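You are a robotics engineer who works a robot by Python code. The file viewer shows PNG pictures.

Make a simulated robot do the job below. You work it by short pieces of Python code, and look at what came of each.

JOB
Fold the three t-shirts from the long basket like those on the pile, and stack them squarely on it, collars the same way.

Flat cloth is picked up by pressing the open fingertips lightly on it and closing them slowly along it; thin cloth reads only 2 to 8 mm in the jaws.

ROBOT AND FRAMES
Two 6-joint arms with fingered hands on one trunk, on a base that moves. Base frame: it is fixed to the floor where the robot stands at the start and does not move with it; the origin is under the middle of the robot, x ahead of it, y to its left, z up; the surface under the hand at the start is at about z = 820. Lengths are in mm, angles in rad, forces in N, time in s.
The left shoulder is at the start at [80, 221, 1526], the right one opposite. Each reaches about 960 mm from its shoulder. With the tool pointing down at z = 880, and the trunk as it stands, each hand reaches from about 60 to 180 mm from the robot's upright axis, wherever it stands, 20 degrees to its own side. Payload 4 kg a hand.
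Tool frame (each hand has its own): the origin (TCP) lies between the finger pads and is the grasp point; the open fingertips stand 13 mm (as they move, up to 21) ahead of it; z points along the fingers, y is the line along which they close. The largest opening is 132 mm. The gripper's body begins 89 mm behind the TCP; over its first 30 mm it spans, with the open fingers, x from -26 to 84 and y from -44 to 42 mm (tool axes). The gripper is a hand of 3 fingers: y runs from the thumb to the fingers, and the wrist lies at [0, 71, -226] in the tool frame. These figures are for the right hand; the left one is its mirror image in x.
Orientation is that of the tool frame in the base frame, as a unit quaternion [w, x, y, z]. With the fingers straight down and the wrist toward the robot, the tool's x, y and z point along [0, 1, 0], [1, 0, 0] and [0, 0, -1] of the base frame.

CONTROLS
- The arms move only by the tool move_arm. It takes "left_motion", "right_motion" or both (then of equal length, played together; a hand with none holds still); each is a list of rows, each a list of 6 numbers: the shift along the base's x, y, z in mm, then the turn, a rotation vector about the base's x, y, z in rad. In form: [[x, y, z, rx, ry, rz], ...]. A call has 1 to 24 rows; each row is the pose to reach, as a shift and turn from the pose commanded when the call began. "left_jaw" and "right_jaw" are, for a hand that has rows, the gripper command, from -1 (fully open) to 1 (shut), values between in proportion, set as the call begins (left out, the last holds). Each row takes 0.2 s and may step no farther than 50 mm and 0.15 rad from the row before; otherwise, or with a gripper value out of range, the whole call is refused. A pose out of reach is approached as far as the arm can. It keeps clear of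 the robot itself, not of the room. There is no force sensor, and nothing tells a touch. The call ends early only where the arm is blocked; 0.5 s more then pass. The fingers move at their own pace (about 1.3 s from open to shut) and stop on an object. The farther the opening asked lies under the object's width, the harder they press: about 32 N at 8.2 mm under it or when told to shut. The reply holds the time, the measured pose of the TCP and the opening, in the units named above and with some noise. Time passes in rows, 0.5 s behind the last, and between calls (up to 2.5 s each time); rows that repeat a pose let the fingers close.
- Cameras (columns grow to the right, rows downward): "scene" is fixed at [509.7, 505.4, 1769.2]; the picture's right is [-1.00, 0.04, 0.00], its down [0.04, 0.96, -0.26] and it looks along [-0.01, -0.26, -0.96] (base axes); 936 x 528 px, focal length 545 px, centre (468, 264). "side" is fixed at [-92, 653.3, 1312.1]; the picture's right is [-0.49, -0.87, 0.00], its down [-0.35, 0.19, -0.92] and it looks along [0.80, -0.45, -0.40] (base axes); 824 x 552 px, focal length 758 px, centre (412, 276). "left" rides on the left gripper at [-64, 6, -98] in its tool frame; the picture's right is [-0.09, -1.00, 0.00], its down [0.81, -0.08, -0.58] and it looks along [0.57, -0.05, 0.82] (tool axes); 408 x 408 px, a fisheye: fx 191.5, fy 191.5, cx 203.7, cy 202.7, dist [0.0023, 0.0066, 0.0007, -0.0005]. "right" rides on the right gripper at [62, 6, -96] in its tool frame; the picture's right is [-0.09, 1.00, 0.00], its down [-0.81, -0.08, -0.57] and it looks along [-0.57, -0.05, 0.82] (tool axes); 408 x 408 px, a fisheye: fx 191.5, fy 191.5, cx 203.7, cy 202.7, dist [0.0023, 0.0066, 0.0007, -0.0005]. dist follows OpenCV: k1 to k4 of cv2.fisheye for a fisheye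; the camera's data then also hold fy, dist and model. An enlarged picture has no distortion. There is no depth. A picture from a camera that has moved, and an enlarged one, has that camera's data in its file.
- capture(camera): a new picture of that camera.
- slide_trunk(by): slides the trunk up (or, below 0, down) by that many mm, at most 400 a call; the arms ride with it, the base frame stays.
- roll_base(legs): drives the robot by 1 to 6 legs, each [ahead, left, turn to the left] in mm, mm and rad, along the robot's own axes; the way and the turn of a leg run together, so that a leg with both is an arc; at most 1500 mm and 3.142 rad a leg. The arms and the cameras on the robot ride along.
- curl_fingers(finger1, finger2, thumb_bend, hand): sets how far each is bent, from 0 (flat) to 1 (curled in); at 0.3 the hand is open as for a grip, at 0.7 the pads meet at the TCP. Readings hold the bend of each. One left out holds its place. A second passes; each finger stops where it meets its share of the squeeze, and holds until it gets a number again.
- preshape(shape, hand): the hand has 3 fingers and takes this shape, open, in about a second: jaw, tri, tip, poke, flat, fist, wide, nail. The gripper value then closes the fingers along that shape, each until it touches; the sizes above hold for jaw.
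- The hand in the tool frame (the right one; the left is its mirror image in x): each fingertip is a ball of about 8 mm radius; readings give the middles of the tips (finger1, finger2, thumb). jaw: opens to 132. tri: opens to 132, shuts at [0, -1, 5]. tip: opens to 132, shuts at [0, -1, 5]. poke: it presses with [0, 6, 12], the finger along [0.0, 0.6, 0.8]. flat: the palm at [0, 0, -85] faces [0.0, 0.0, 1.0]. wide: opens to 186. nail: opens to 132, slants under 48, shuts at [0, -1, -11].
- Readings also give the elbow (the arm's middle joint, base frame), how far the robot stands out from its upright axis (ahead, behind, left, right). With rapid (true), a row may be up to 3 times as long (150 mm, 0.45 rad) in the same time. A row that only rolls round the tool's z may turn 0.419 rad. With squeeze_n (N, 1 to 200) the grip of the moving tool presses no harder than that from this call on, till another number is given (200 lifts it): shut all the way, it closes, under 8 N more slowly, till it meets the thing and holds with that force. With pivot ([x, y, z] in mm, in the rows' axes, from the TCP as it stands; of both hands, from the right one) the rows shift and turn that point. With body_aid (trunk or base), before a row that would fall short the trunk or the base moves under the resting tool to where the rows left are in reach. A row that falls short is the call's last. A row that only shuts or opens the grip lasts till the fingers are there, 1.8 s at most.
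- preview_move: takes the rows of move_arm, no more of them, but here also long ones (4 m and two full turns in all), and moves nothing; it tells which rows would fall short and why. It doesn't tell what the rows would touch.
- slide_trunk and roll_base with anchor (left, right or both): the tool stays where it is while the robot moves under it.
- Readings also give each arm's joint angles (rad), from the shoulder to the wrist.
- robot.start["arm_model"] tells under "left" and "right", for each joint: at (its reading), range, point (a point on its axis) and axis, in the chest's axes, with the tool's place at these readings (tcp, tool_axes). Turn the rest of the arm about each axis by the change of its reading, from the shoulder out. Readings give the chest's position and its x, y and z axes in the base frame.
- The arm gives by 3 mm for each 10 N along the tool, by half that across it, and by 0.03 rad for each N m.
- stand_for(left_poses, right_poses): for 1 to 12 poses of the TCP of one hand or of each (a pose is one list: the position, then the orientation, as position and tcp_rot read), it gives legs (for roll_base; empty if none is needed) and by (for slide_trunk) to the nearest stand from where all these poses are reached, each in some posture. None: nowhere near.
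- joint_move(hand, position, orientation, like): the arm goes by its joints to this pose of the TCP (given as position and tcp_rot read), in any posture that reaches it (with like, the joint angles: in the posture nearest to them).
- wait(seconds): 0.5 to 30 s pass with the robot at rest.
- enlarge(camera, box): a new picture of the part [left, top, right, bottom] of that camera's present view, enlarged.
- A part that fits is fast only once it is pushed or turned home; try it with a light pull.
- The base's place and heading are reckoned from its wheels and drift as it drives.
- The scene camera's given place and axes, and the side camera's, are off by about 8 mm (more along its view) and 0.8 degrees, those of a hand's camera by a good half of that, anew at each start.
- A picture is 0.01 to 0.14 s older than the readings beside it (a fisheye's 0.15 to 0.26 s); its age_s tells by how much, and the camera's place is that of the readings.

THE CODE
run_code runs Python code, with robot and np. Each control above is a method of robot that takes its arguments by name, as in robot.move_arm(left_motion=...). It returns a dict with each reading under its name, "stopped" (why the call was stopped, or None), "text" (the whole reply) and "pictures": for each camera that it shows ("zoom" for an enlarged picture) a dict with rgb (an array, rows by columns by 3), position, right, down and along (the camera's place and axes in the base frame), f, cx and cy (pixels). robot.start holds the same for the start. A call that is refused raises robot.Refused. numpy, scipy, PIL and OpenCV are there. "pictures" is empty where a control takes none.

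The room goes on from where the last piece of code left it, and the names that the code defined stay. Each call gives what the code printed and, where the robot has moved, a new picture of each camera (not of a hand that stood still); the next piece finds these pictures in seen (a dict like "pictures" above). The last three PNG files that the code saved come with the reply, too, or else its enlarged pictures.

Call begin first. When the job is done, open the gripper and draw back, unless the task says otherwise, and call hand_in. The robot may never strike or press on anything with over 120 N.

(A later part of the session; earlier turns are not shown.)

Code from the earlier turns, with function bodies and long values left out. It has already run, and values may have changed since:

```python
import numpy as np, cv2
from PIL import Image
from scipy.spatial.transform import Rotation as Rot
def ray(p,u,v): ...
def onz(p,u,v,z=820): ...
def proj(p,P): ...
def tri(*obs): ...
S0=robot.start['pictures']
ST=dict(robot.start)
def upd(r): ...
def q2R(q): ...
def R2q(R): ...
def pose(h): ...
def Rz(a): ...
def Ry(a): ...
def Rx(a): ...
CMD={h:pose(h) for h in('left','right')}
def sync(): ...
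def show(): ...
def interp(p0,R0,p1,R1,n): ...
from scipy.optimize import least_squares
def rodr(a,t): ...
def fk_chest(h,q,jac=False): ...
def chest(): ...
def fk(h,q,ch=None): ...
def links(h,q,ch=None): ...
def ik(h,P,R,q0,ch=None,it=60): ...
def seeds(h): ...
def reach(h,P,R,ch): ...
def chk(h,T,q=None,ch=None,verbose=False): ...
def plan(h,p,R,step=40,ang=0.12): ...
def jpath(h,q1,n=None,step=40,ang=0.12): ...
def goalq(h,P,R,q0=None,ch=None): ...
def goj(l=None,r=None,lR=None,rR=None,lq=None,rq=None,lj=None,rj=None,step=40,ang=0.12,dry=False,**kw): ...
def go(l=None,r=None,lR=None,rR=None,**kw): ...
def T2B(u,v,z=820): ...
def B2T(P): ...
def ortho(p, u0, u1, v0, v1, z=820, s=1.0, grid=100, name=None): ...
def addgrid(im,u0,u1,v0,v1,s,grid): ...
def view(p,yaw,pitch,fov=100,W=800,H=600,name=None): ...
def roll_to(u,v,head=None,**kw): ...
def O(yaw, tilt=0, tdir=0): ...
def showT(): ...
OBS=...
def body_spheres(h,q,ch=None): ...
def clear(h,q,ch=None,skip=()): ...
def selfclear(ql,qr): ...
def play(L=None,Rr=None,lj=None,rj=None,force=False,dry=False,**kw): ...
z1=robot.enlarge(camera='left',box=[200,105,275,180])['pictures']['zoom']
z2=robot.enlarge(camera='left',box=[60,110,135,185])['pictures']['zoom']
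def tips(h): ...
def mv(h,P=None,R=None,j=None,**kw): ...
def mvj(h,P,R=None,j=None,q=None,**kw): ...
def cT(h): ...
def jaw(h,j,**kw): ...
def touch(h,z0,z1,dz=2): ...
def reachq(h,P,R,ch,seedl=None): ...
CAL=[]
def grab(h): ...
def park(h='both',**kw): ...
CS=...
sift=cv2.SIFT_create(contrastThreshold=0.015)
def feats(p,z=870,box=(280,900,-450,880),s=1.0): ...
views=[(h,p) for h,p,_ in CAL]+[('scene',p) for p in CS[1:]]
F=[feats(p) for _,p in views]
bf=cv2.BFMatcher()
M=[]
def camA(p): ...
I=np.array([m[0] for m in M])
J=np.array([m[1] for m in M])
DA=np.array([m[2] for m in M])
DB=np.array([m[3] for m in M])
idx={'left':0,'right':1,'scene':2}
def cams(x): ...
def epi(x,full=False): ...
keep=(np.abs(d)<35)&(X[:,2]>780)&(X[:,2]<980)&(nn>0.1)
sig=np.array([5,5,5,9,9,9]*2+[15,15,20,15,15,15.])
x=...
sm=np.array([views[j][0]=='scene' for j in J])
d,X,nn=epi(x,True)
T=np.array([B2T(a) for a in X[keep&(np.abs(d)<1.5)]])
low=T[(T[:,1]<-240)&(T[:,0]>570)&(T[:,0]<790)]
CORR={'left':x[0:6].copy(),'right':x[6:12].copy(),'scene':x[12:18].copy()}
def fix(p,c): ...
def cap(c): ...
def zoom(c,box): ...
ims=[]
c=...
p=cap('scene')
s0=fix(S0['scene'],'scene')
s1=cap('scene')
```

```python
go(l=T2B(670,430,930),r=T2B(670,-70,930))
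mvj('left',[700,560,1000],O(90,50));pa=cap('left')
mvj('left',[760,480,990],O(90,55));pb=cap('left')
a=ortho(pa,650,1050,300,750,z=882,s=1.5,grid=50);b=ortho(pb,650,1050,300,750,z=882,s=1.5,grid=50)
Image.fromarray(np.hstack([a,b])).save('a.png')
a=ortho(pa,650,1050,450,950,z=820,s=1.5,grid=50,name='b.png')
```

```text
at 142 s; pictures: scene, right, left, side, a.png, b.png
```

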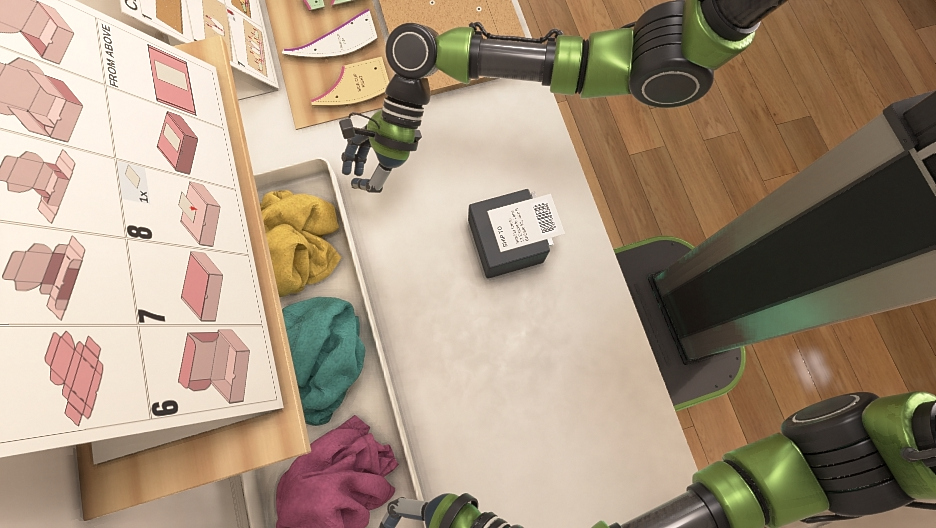

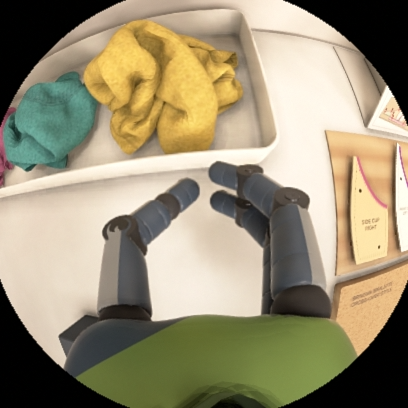

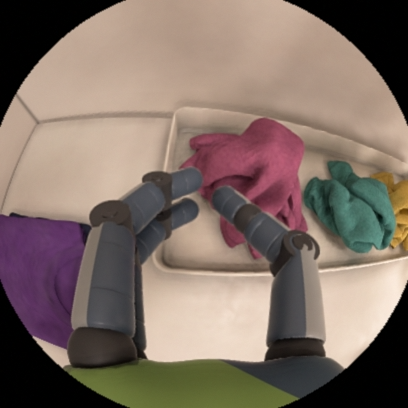

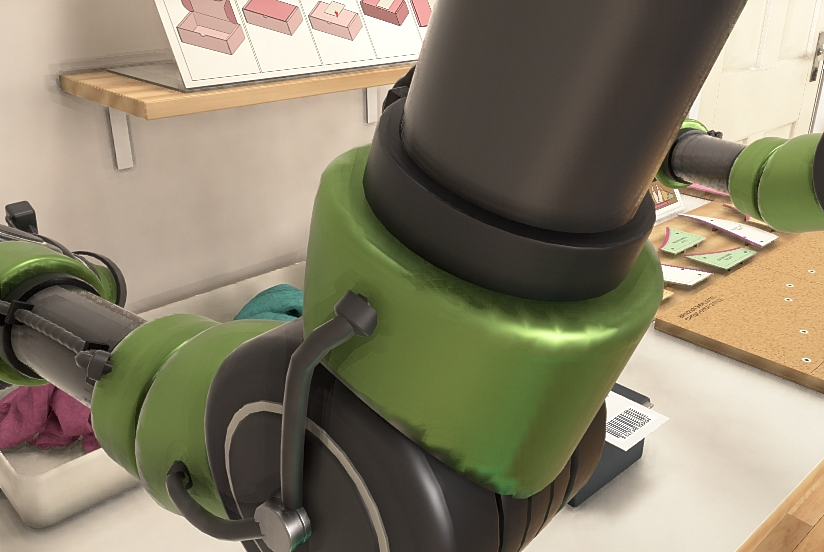

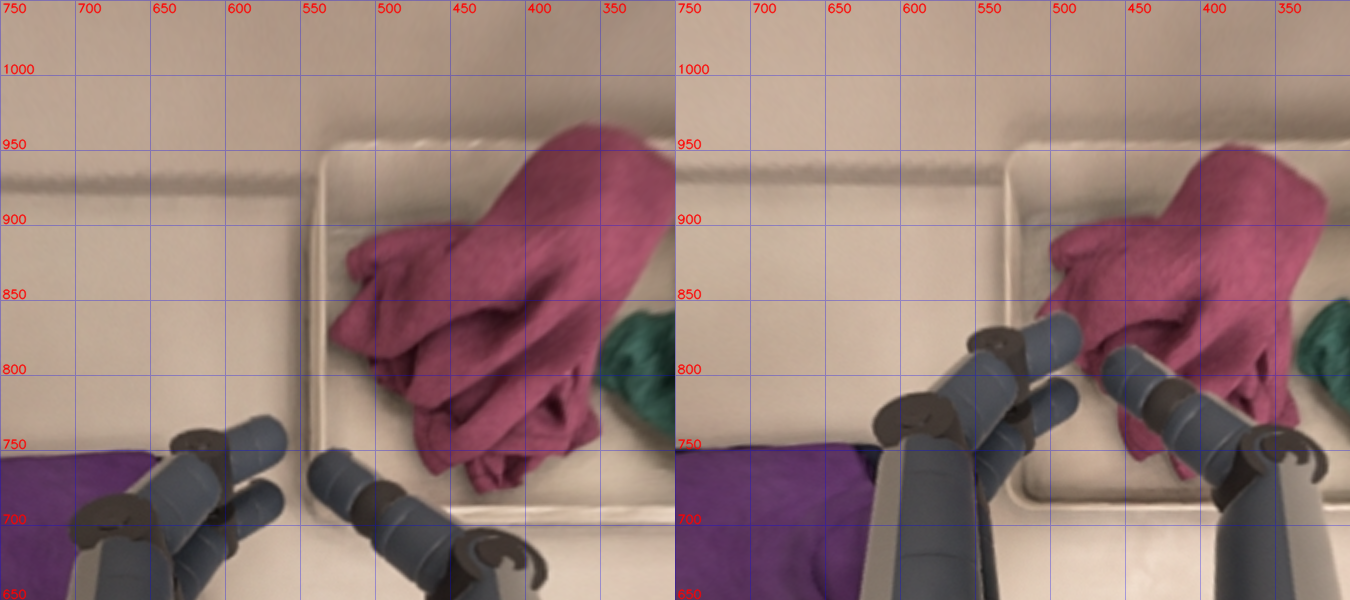

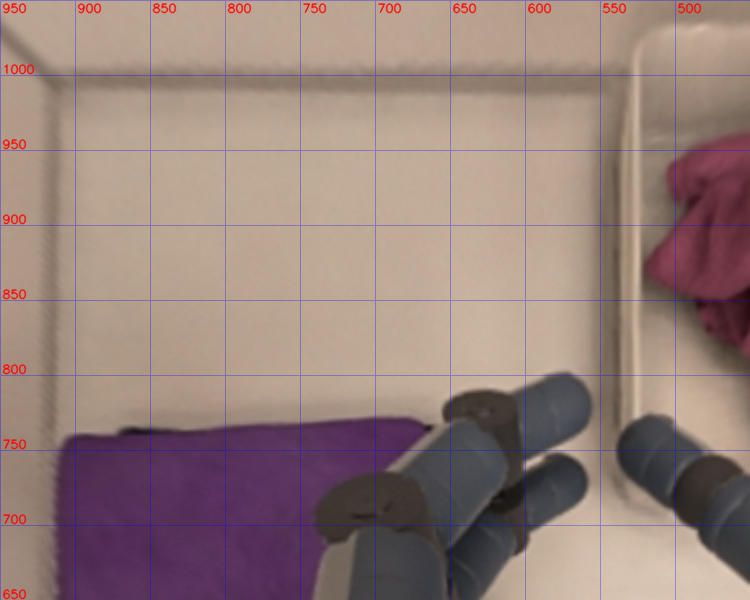

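```python
OBS['lwall']=([-2000,912,0],[1200,1200,2500]);OBS['bwall']=([990,-2000,0],[1300,1200,2500])
mvj('left',[660,430,930],O(90,42));mvj('right',[660,-70,930],O(-90,42))
go(l=T2B(680,430,850),r=T2B(680,-70,850))
go(l=T2B(710,430,850),r=T2B(711,-70,850),step=8)
go(l=T2B(660,430,950),r=T2B(660,-70,950))
OBS['basket']=([731,-160,819],[980,538,884])
park('left')
mvj('right',[430,-20,960],O(-90,45,70))
z1=zoom('side',[470,340,690,487]);p=cap('right');c=proj(p,T2B(420,70,860));print(c)
z2=zoom('right',[c[0]-80,c[1]-80,c[0]+80,c[1]+80])
Image.fromarray(np.hstack([z1['rgb'],cv2.resize(z2['rgb'],(552,552))])).save('a.png')
```

```text
Traceback (most recent call last):
  File "code28", line 9, in <module>
    mvj('right',[430,-20,960],O(-90,45,70))
    ~~~^^^^^^^^^^^^^^^^^^^^^^^^^^^^^^^^^^^^
  File "code19", line 9, in mvj
    return goj(l=T2B(*P),lR=R,lj=j,lq=q,**kw) if h=='left' else goj(r=T2B(*P),rR=R,rj=j,rq=q,**kw)
                                                                ~~~^^^^^^^^^^^^^^^^^^^^^^^^^^^^^^^
  File "code7", line 8, in goj
    if e>5e-3: raise Exception(f'{h} unreachable {e} {q}')
               ^^^^^^^^^^^^^^^^^^^^^^^^^^^^^^^^^^^^^^^^^^^
Exception: right unreachable 0.2914902556838326 [ 0.83  0.03  0.    1.42  1.32 -2.01  1.08]
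at 152 s; pictures: scene, right, left, side
```

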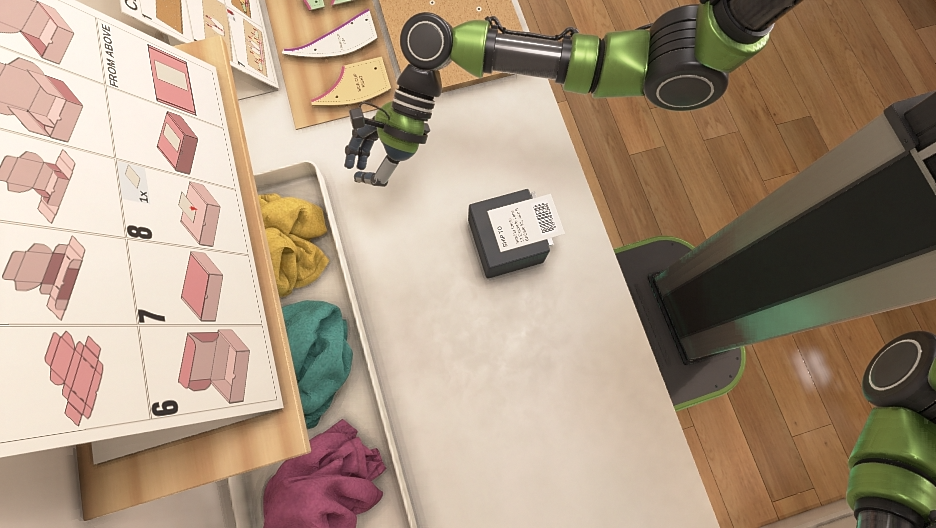

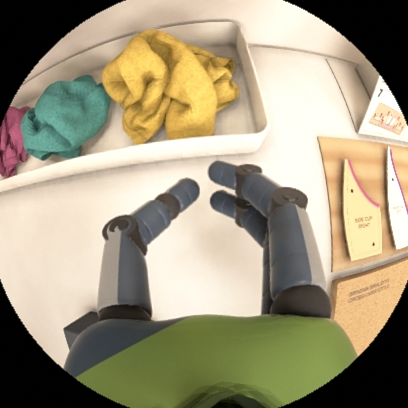

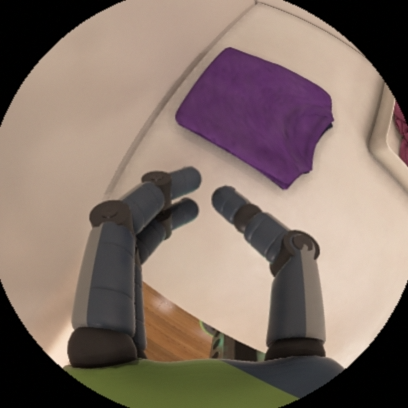

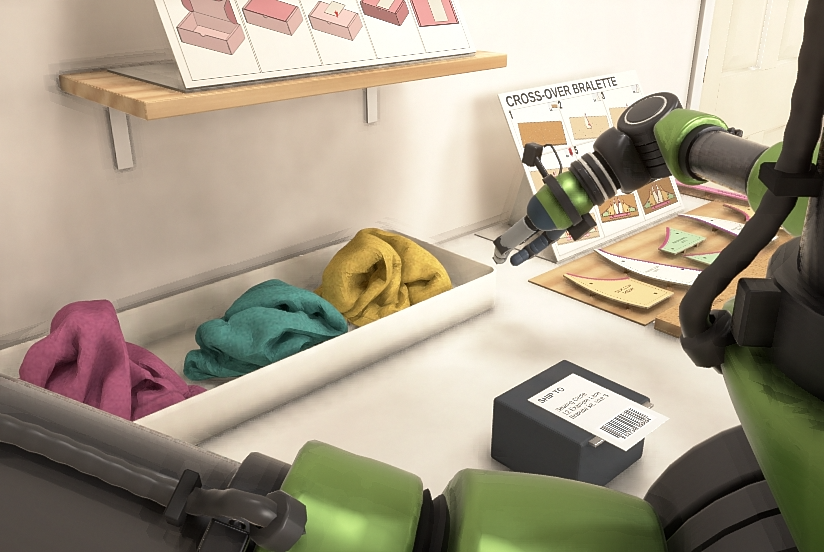

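```python
_bs=body_spheres
def body_spheres(h,q,ch=None):
    P,R=fk(h,q,ch);s=1 if h=='right' else -1
    return _bs(h,q,ch)+[('box',P+R@[-48*s,15,-140],25)]
def trunk(z,**kw):
    r=upd(robot.slide_trunk(by=float(z-ST['chest position'][2]),**kw));sync();return r
def zoomat(c,T,half,aspect=1.0):
    p=cap(c);x=proj(p,T2B(*T));H,W=p['rgb'].shape[:2];hw=half*W/H
    x0=np.clip(x[0]-hw,0,W-2*hw);y0=np.clip(x[1]-half,0,H-2*half)
    return zoom(c,[x0,y0,x0+2*hw,y0+2*half])
def big(p,k=2): return cv2.resize(p['rgb'],None,fx=k,fy=k,interpolation=cv2.INTER_LANCZOS4)
def save(n,*ims):
    H=max(i.shape[0] for i in ims);Image.fromarray(np.hstack([np.pad(i,((0,H-i.shape[0]),(0,0),(0,0))) for i in ims])).save(n)
park('right')
mvj('left',[790,470,1030],O(90,48),j=-1)
za=zoomat('left',[840,410,860],70);zs=zoomat('scene',[840,380,860],80)
save('a.png',big(za),ortho(zs,720,990,290,530,z=860,s=3,grid=50))
```

```text
at 157 s; pictures: scene, right, left, side, a.png
```

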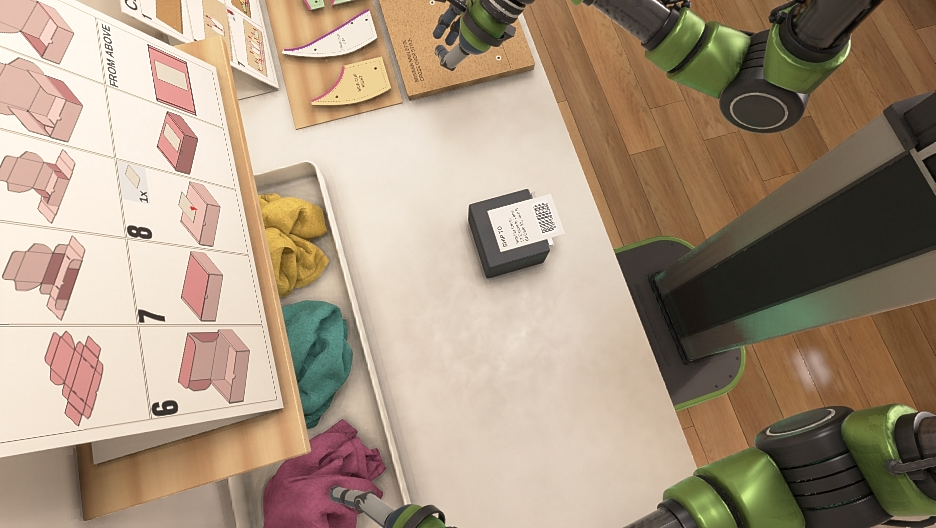

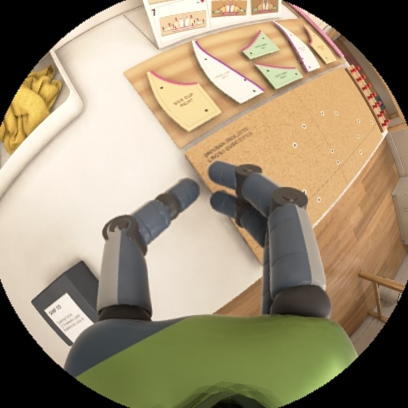

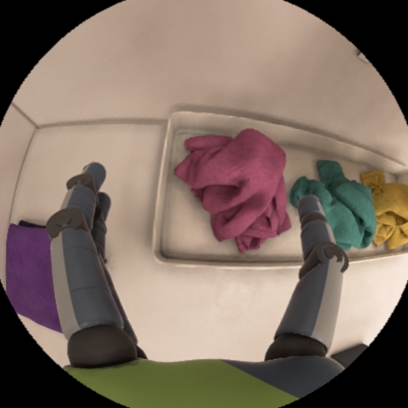

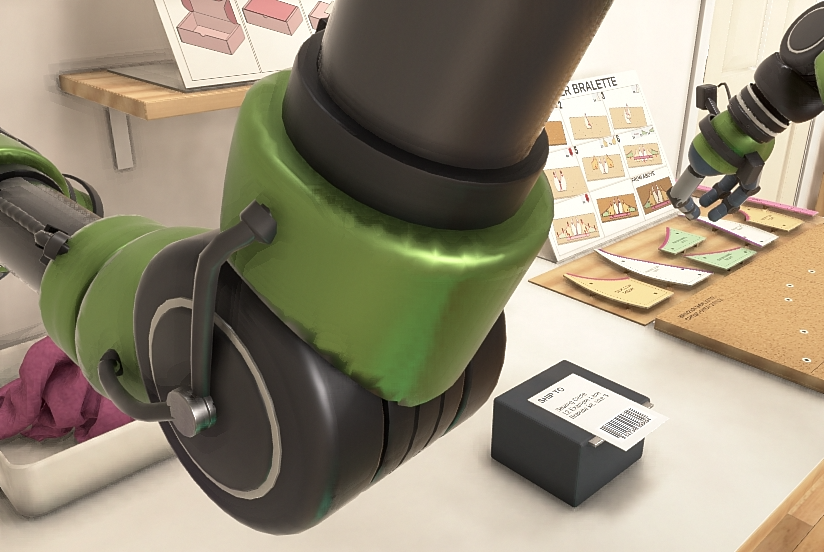

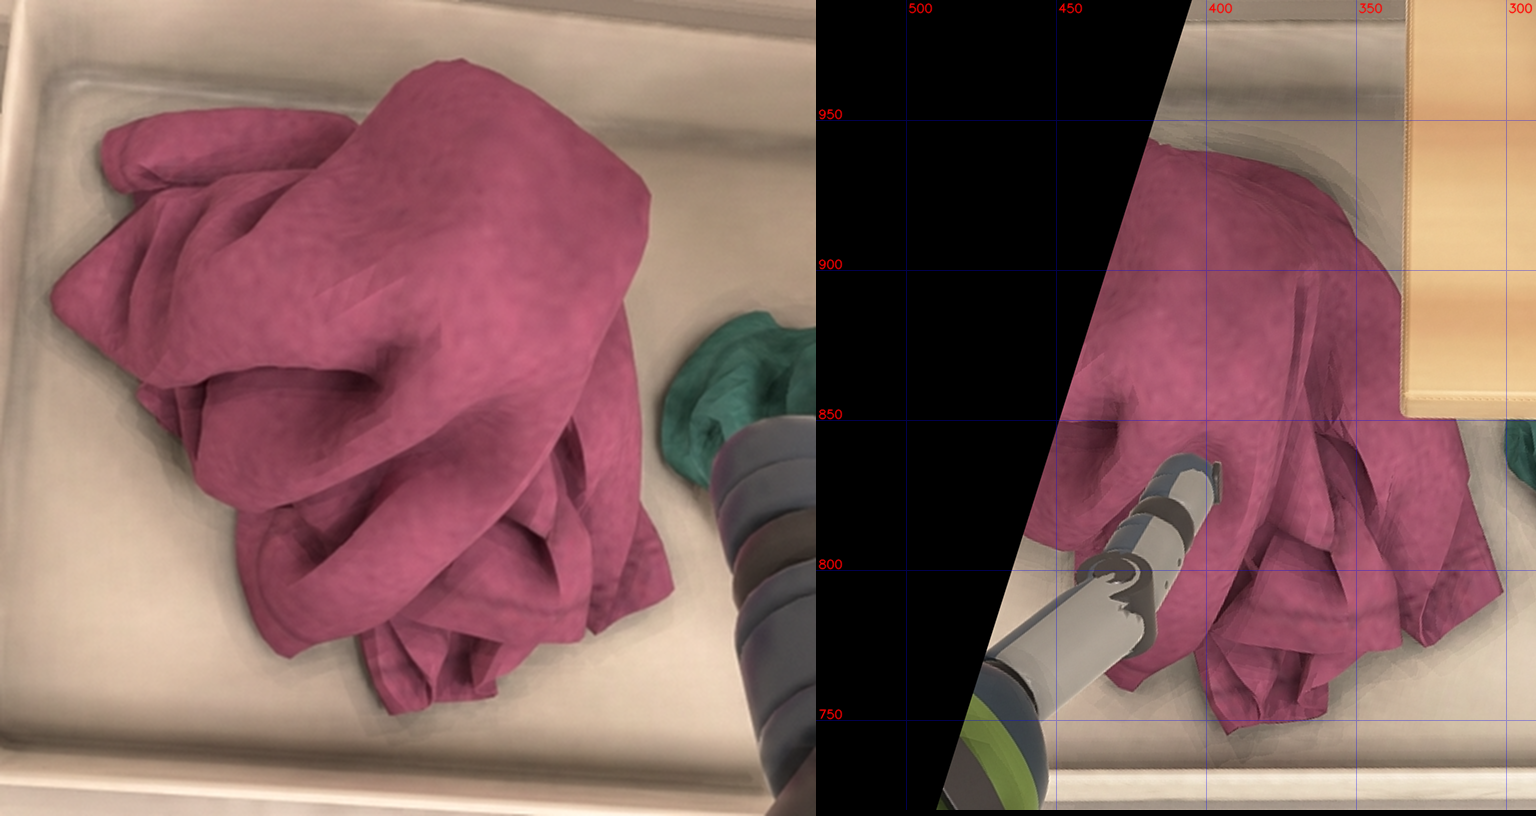

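```python
def px(p,u,v,z): return tuple(proj(p,T2B(u,v,z)))
def triT(*obs):
    X,e=tri(*obs);return np.round(B2T(X),1),np.round(e,1)
print(triT((za,145,328),(zs,*px(zs,760,425,860))))
print(triT((za,192,190),(zs,*px(zs,849,430,860))))
print(triT((za,337,294),(zs,*px(zs,793,301,860))))
print(triT((za,195,357),(zs,*px(zs,745,393,860))))
trunk(1450)
mvj('left',[770,405,960],O(90,40),dry=True)
print(goalq('left',T2B(815,405,865),O(90,40)),clear('left',goalq('left',T2B(815,405,865),O(90,40))[0]))
showT()
```

```text
(array([766.1, 427.2, 826.3]), array([0.6, 0.6]))
(array([831.6, 424.5, 927.5]), array([0.1, 0.1]))
(array([797.6, 299.5, 836.1]), array([0.3, 0.3]))
(array([749.9, 394. , 829.5]), array([0.4, 0.4]))
left [-0.05, 0.35, 0.0, 1.39, 0.75, -1.15, 1.25] [[641.0, 624.0, 958.0], [640.0, 589.0, 960.0]]
(array([-0.04,  0.55,  0.  ,  0.79,  0.94, -0.88,  0.9 ]), 0.00020990527227060312, 0.7592103758217051) (2, 'fing', 'basket')
left T [787.2, 473.1, 956.6] w 130.6 j [0.09, 0.33, 0.0, 1.35, 0.89, -1.1, 0.98]
right T [472.2, -201.0, 950.5] w 5.6 j [0.77, -0.16, 0.0, 2.06, 0.61, -1.5, 1.18]
baseT [ 42.5 278.6] 0.265 chestz 1449.7 t 158.4
at 158 s; pictures: scene, right, left, side
```

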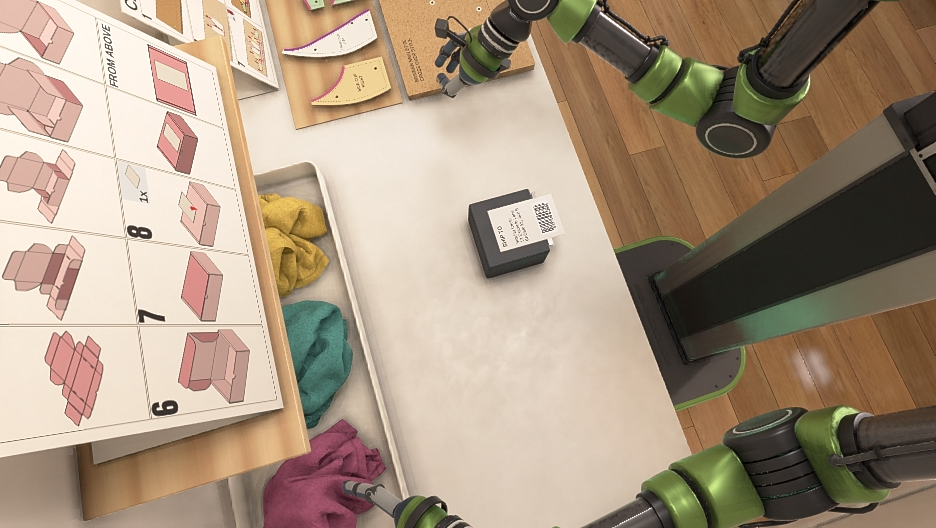

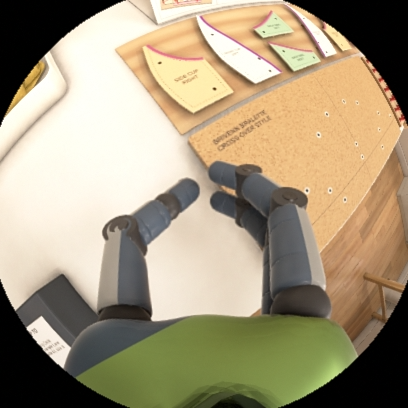

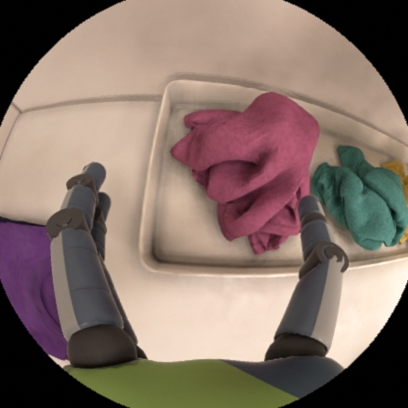

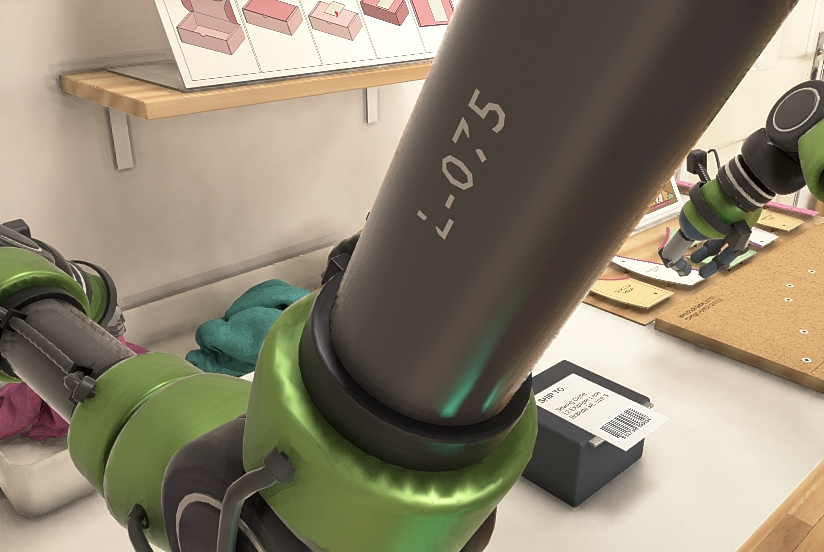

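```python
def setbasket(uf):
    OBS.pop('basket',None)
    OBS['bk_f']=([uf,-160,819],[uf+8,538,884]);OBS['bk_b']=([uf+238,-160,819],[uf+246,538,884])
    OBS['bk_l']=([uf,528,819],[uf+246,538,884]);OBS['bk_r']=([uf,-160,819],[uf+246,-150,884])
setbasket(731)
mv('left',[785,408,960],O(90,40),j=0.0)
mv('left',[826,408,898],step=20)
jaw('left',1);print(ST['left_grip_width'],ST['left_fingertips'])
mv('left',[800,415,1000],O(90,45),step=25)
mv('left',[720,420,1100],O(90,55),step=30)
print(ST['left_grip_width'],ST['left_fingertips'])
trunk(1580);showT()
```

```text
40.1 [[-12.1, 28.6, 5.1], [12.3, 28.9, 4.6], [0.1, -28.8, 4.1]]
0.0 [[-11.5, 6.4, 7.0], [11.8, 5.6, 6.0], [0.3, -10.3, 5.2]]
left T [721.5, 421.3, 1228.7] w 0.0 j [-0.02, 0.18, 0.0, 1.93, 0.72, -1.24, 1.3]
right T [471.1, -202.2, 1077.6] w 5.6 j [0.77, -0.16, 0.0, 2.06, 0.61, -1.5, 1.18]
baseT [ 42.5 278.6] 0.265 chestz 1578.6 t 167.5
at 167 s; pictures: scene, right, left, side
```

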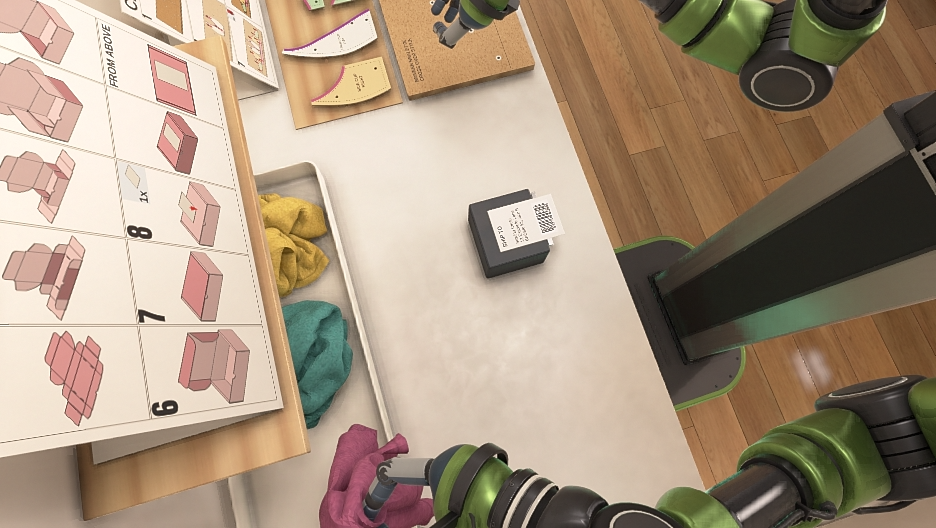

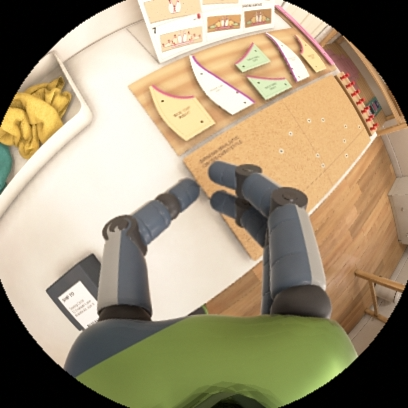

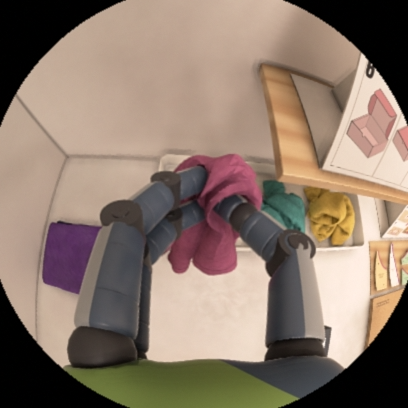

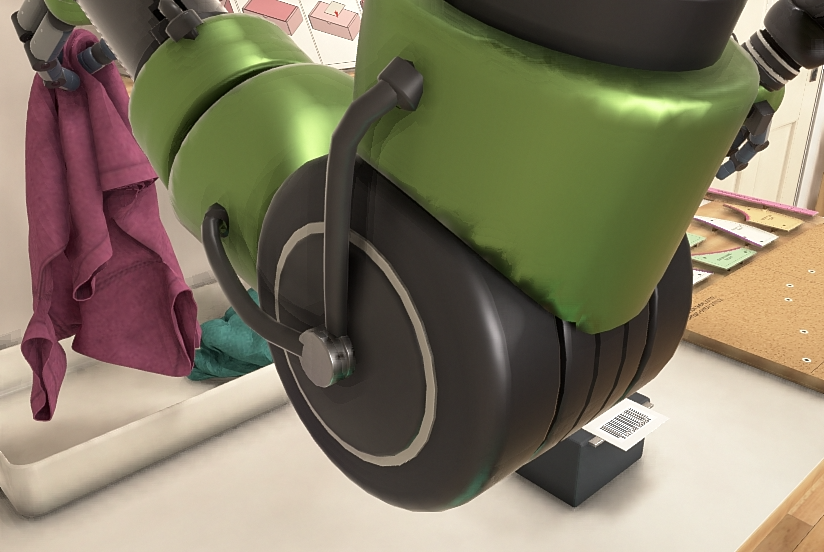

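```python
def tryq(h,T,R):
    q,e,m=goalq(h,T2B(*T),R);print(h,T,np.round(q,2),'e%.3f m%.2f'%(e,m),clear(h,q))
tryq('left',[560,420,1290],O(90,75))
for tdir in(30,45,60):
  for tilt in(80,95):
    tryq('right',[520,130,1150],O(tdir-90,tilt,tdir))
mvj('left',[600,420,1280],O(90,72),step=25)
mvj('right',[520,130,1150],O(45-90,95,45),j=-1)
pr=cap('right');view(pr,15+70,20,90,700,800,name='a.png')
```

```text
left [560, 420, 1290] [-0.04 -0.34  0.    2.43  0.85 -0.97  1.01] e0.001 m0.14 (249, 'fing', 'shelf')
right [520, 130, 1150] [ 0.39 -0.31  0.    1.93  1.44 -1.62  0.16] e0.000 m0.39 (220, 'box', 'printer')
right [520, 130, 1150] [ 0.4  -0.3   0.    1.75  1.63 -1.62 -0.17] e0.000 m0.38 (183, 'box', 'printer')
right [520, 130, 1150] [ 0.43 -0.16  0.    1.8   1.45 -1.92  0.14] e0.000 m0.08 (220, 'box', 'printer')
right [520, 130, 1150] [ 0.44 -0.14  0.    1.61  1.6  -1.92 -0.14] e0.000 m0.08 (183, 'box', 'printer')
right [520, 130, 1150] [ 0.43  0.01  0.    1.63  1.45 -2.01  0.1 ] e0.218 m0.00 (220, 'fing', 'shelf')
right [520, 130, 1150] [ 0.43  0.03  0.    1.44  1.58 -2.01 -0.14] e0.219 m0.00 (181, 'box', 'printer')
at 177 s; pictures: scene, right, left, side, a.png
```

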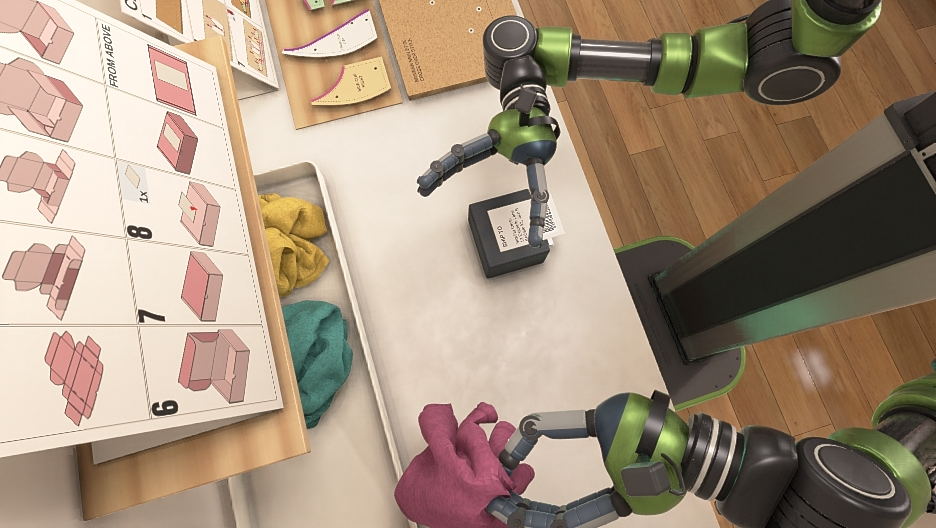

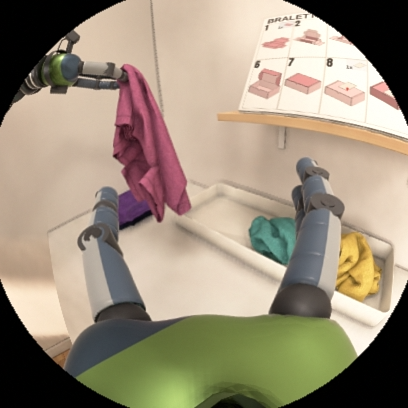

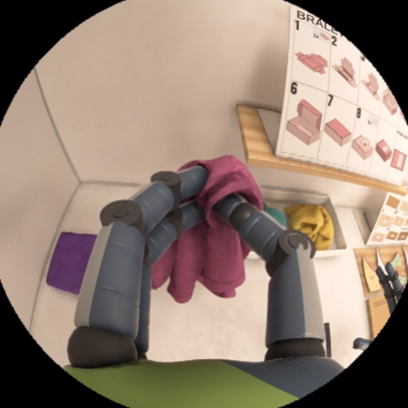

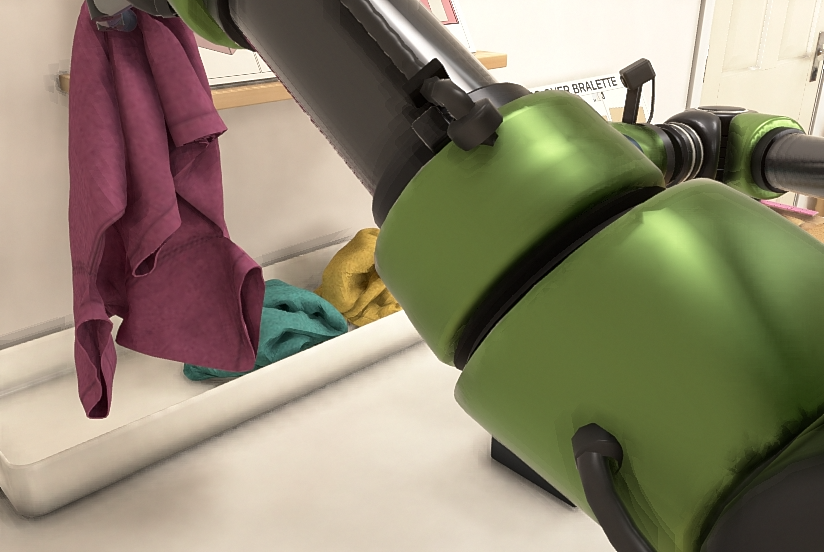

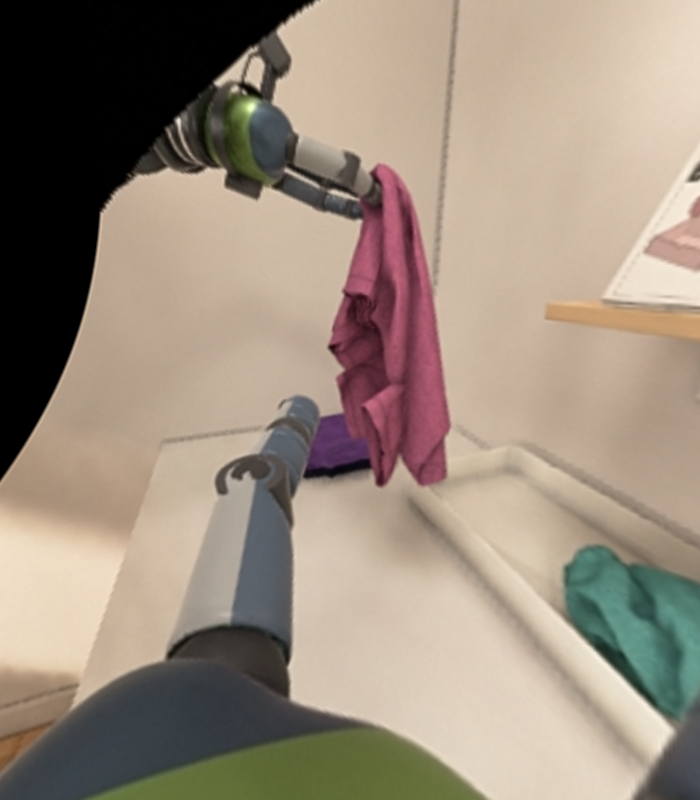

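```python
zr=zoom('right',[70,60,240,230]);zs=zoom('side',[0,0,660,442])
save('a.png',big(zr),cv2.resize(zs['rgb'][:,:400],None,fx=1.48,fy=1.48))
```

```text
at 177 s; pictures: a.png
```

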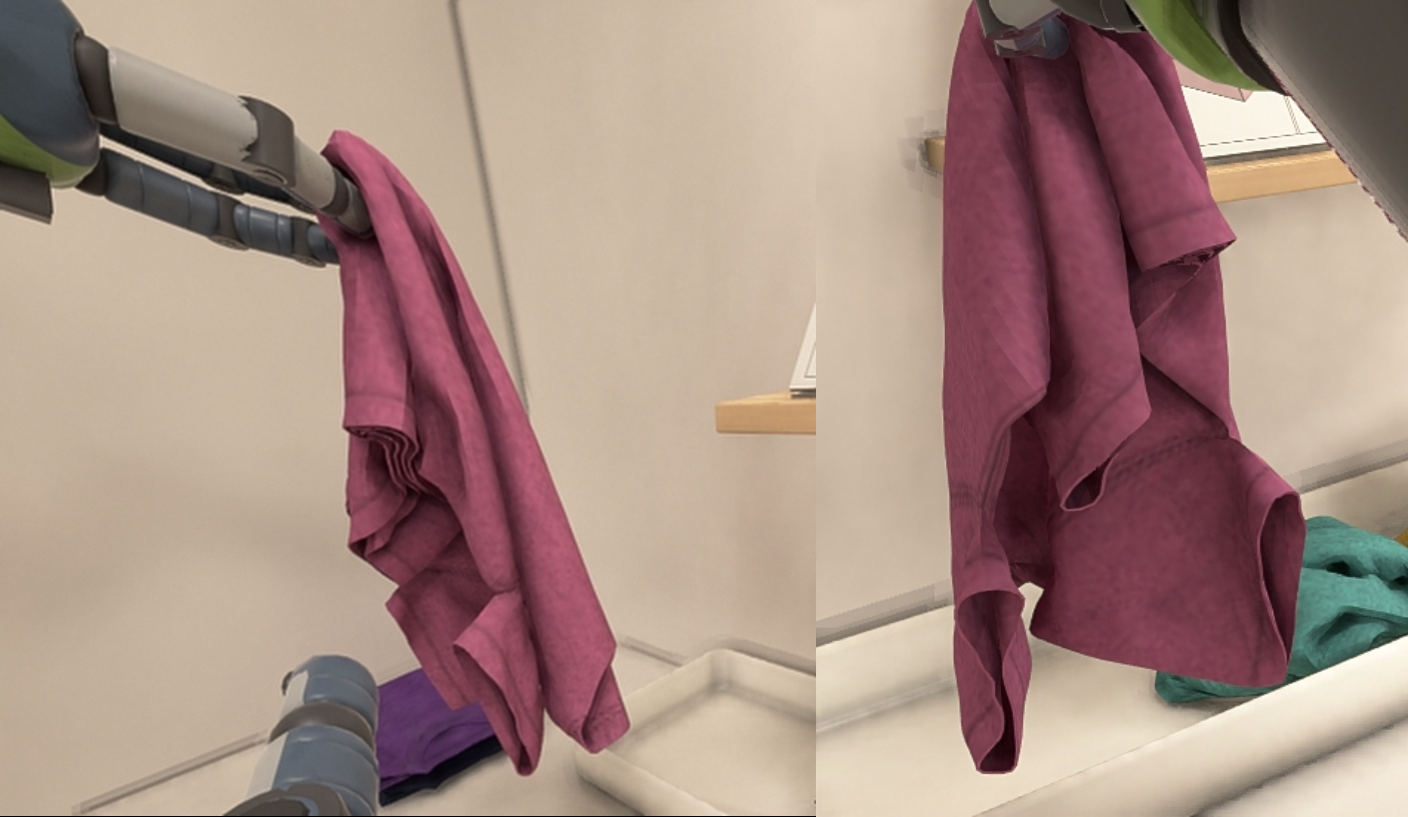

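```python
def seg(h,W,step=30,ang=0.12,start=None):
    p0,R0=start or CMD[h];out=[]
    for w in W:
        p1=T2B(*w[0]);R1=w[1] if len(w)>1 and w[1] is not None else R0
        out.append((p0,R0,p1,R1));p0,R0=p1,R1
    return out
def path(L=None,R=None,step=30,ang=0.12,hold=0,**kw):
    S={h:seg(h,W) for h,W in(('left',L),('right',R)) if W is not None};T={h:[] for h in S}
    for i in range(len(next(iter(S.values())))):
        st=step[i] if hasattr(step,'__len__') else step
        n=max([1]+[int(np.ceil(max(np.linalg.norm(s[i][2]-s[i][0])/st,(s[i][3]*s[i][1].inv()).magnitude()/ang))) for s in S.values()])
        for h in S: T[h]+=interp(*S[h][i],n)
    for h in T: T[h]+=[T[h][-1]]*hold
    return play(T.get('left'),T.get('right'),**kw)
def top(name='a.png',box=(240,760,-20,640),s=1.7,z=825,grid=50):
    c=proj(cap('scene'),np.array([T2B(u,v,z) for u in box[:2] for v in box[2:]]))
    x0,y0=c.min(0);x1,y1=c.max(0);x0=max(0,x0);y0=max(0,y0);y1=min(528,y1);x1=min(936,x1)
    ims=[];n=2;w=x1-x0;hh=w*528/936;ys=np.linspace(y0,y1-hh,max(1,int(np.ceil((y1-y0)/hh+0.1))))
    acc=None
    for y in ys:
        p=zoom('scene',[x0,max(0,y),x1,min(528,y+hh)]);im=ortho(p,*box,z=z,s=s,grid=0)
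        m=cv2.erode((im.max(2)>0).astype(np.uint8),np.ones((7,7)))>0
        if acc is None: acc=im*m[...,None]
        else: acc[m]=im[m]
    global TOP;TOP=acc.copy()
    im=addgrid(acc,*box,s,grid)
    if name: Image.fromarray(im).save(name)
    return im
park('right')
path(L=[([470,380,1170],O(90,55)),([470,380,1120],O(90,50)),([560,380,980],O(90,40)),([680,380,860],O(90,30))],step=25)
jaw('left',-0.3)
path(L=[([660,400,960],O(90,35))])
park('left');top();
```

```text
at 190 s; pictures: scene, right, left, side, a.png
```

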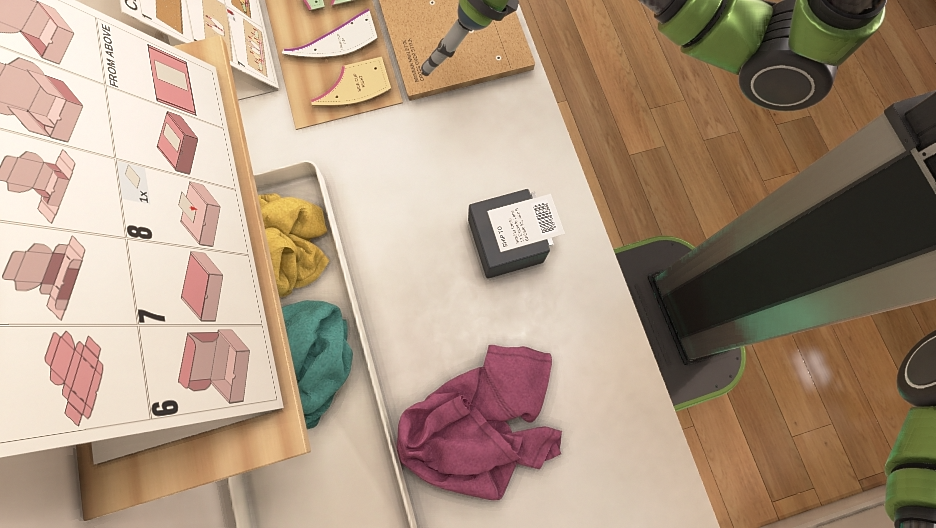

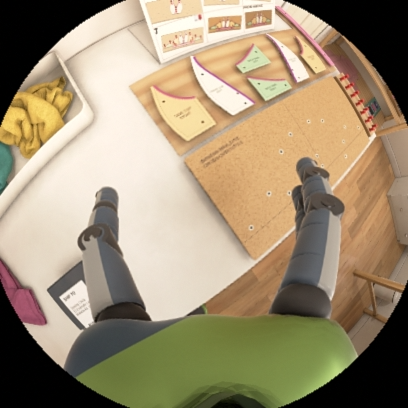

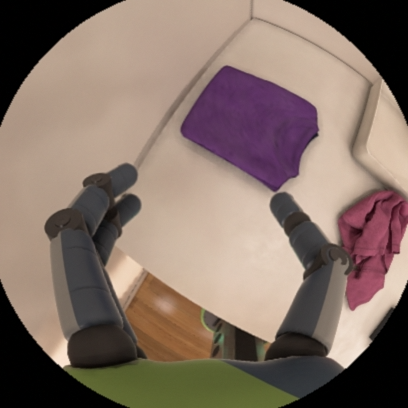

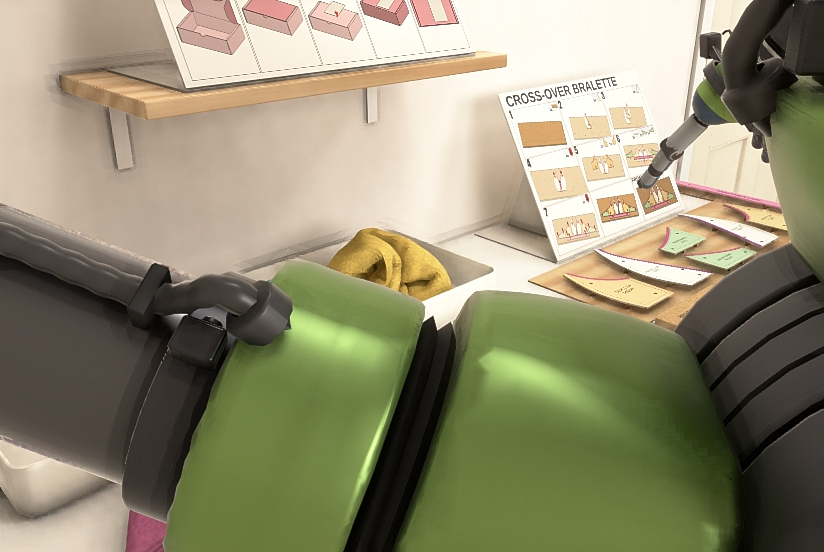

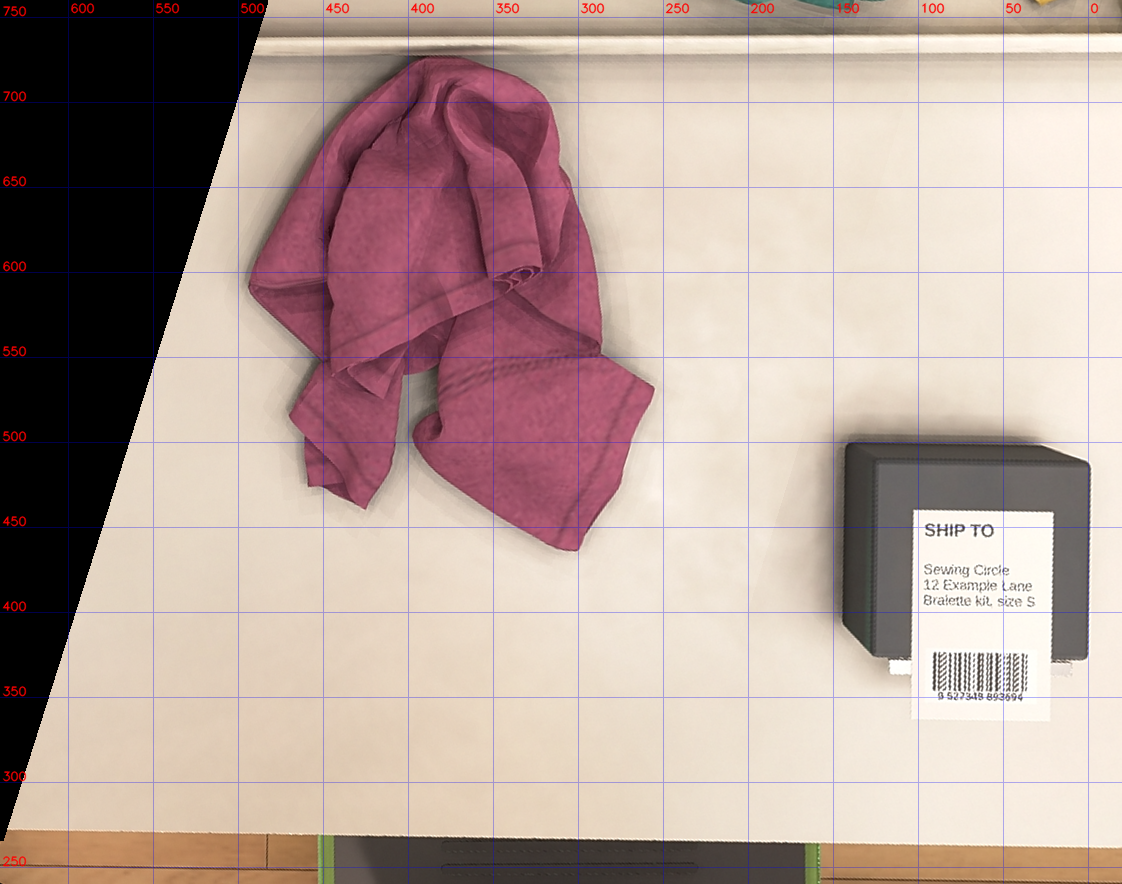

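```python
def jw(w): return float(np.clip(1-w/66.,-1,1))
def pinch(G,w=50,z=833,zup=900,slow=3,approach=True,lift=None):
    # G: {hand:(u,v,R)}
    a={}
    if approach:
        for h,(u,v,R) in G.items():
            k=h[0];a[k]=T2B(u,v,zup);a[k+'R']=R;a[k+'j']=jw(w[h] if isinstance(w,dict) else w)
        goj(**a)
    zz=lambda h: z[h] if isinstance(z,dict) else z
    W={h:[([u,v,zz(h)+18],R)] for h,(u,v,R) in G.items()}
    path(W.get('left'),W.get('right'),step=30)
    for h in G:   # take out the small steady error
        e=pose(h)[0]-CMD[h][0]
        if np.linalg.norm(e)<8: CMD[h]=(CMD[h][0]+e,CMD[h][1])
    W={h:[([u,v,zz(h)],R)] for h,(u,v,R) in G.items()}
    path(W.get('left'),W.get('right'),step=7)
    for h in G: print(h,'down',np.round(B2T(pose(h)[0]),1),'tipz',np.round(tips(h)[:,2]-8,1))
    for i in range(1,slow+1):
        a={}
        for h in G:
            j0=jw(w[h] if isinstance(w,dict) else w);a[h+'_motion']=[[0]*6];a[h+'_jaw']=j0+(1-j0)*i/slow
        upd(robot.move_arm(**a))
    for h in G: print(h,'w',ST[h+'_grip_width'],ST[h+'_fingertips'])
    if lift:
        W={h:[([u,v,zz(h)+lift],R)] for h,(u,v,R) in G.items()}
        path(W.get('left'),W.get('right'),step=12)
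        for h in G: print(h,'w',ST[h+'_grip_width'],ST[h+'_fingertips'])
def hz(h,half=60,k=1.5):
    return big(zoom(h,[204-half,195-half,204+half,195+half]),k)
pinch({'right':(460,308,O(-125,0))},lift=45)
save('a.png',hz('right',80,2))
```

```text
right down [460.6 307.8 834.5] tipz [821.7 821.6 821.9]
right w 0.2 [[11.6, 8.6, 5.6], [-12.6, 8.5, 5.4], [0.0, -9.0, 4.4]]
right w 0.2 [[11.3, 4.1, 6.1], [-11.3, 4.4, 5.7], [0.5, -7.7, 2.3]]
at 201 s; pictures: scene, right, side, a.png
```

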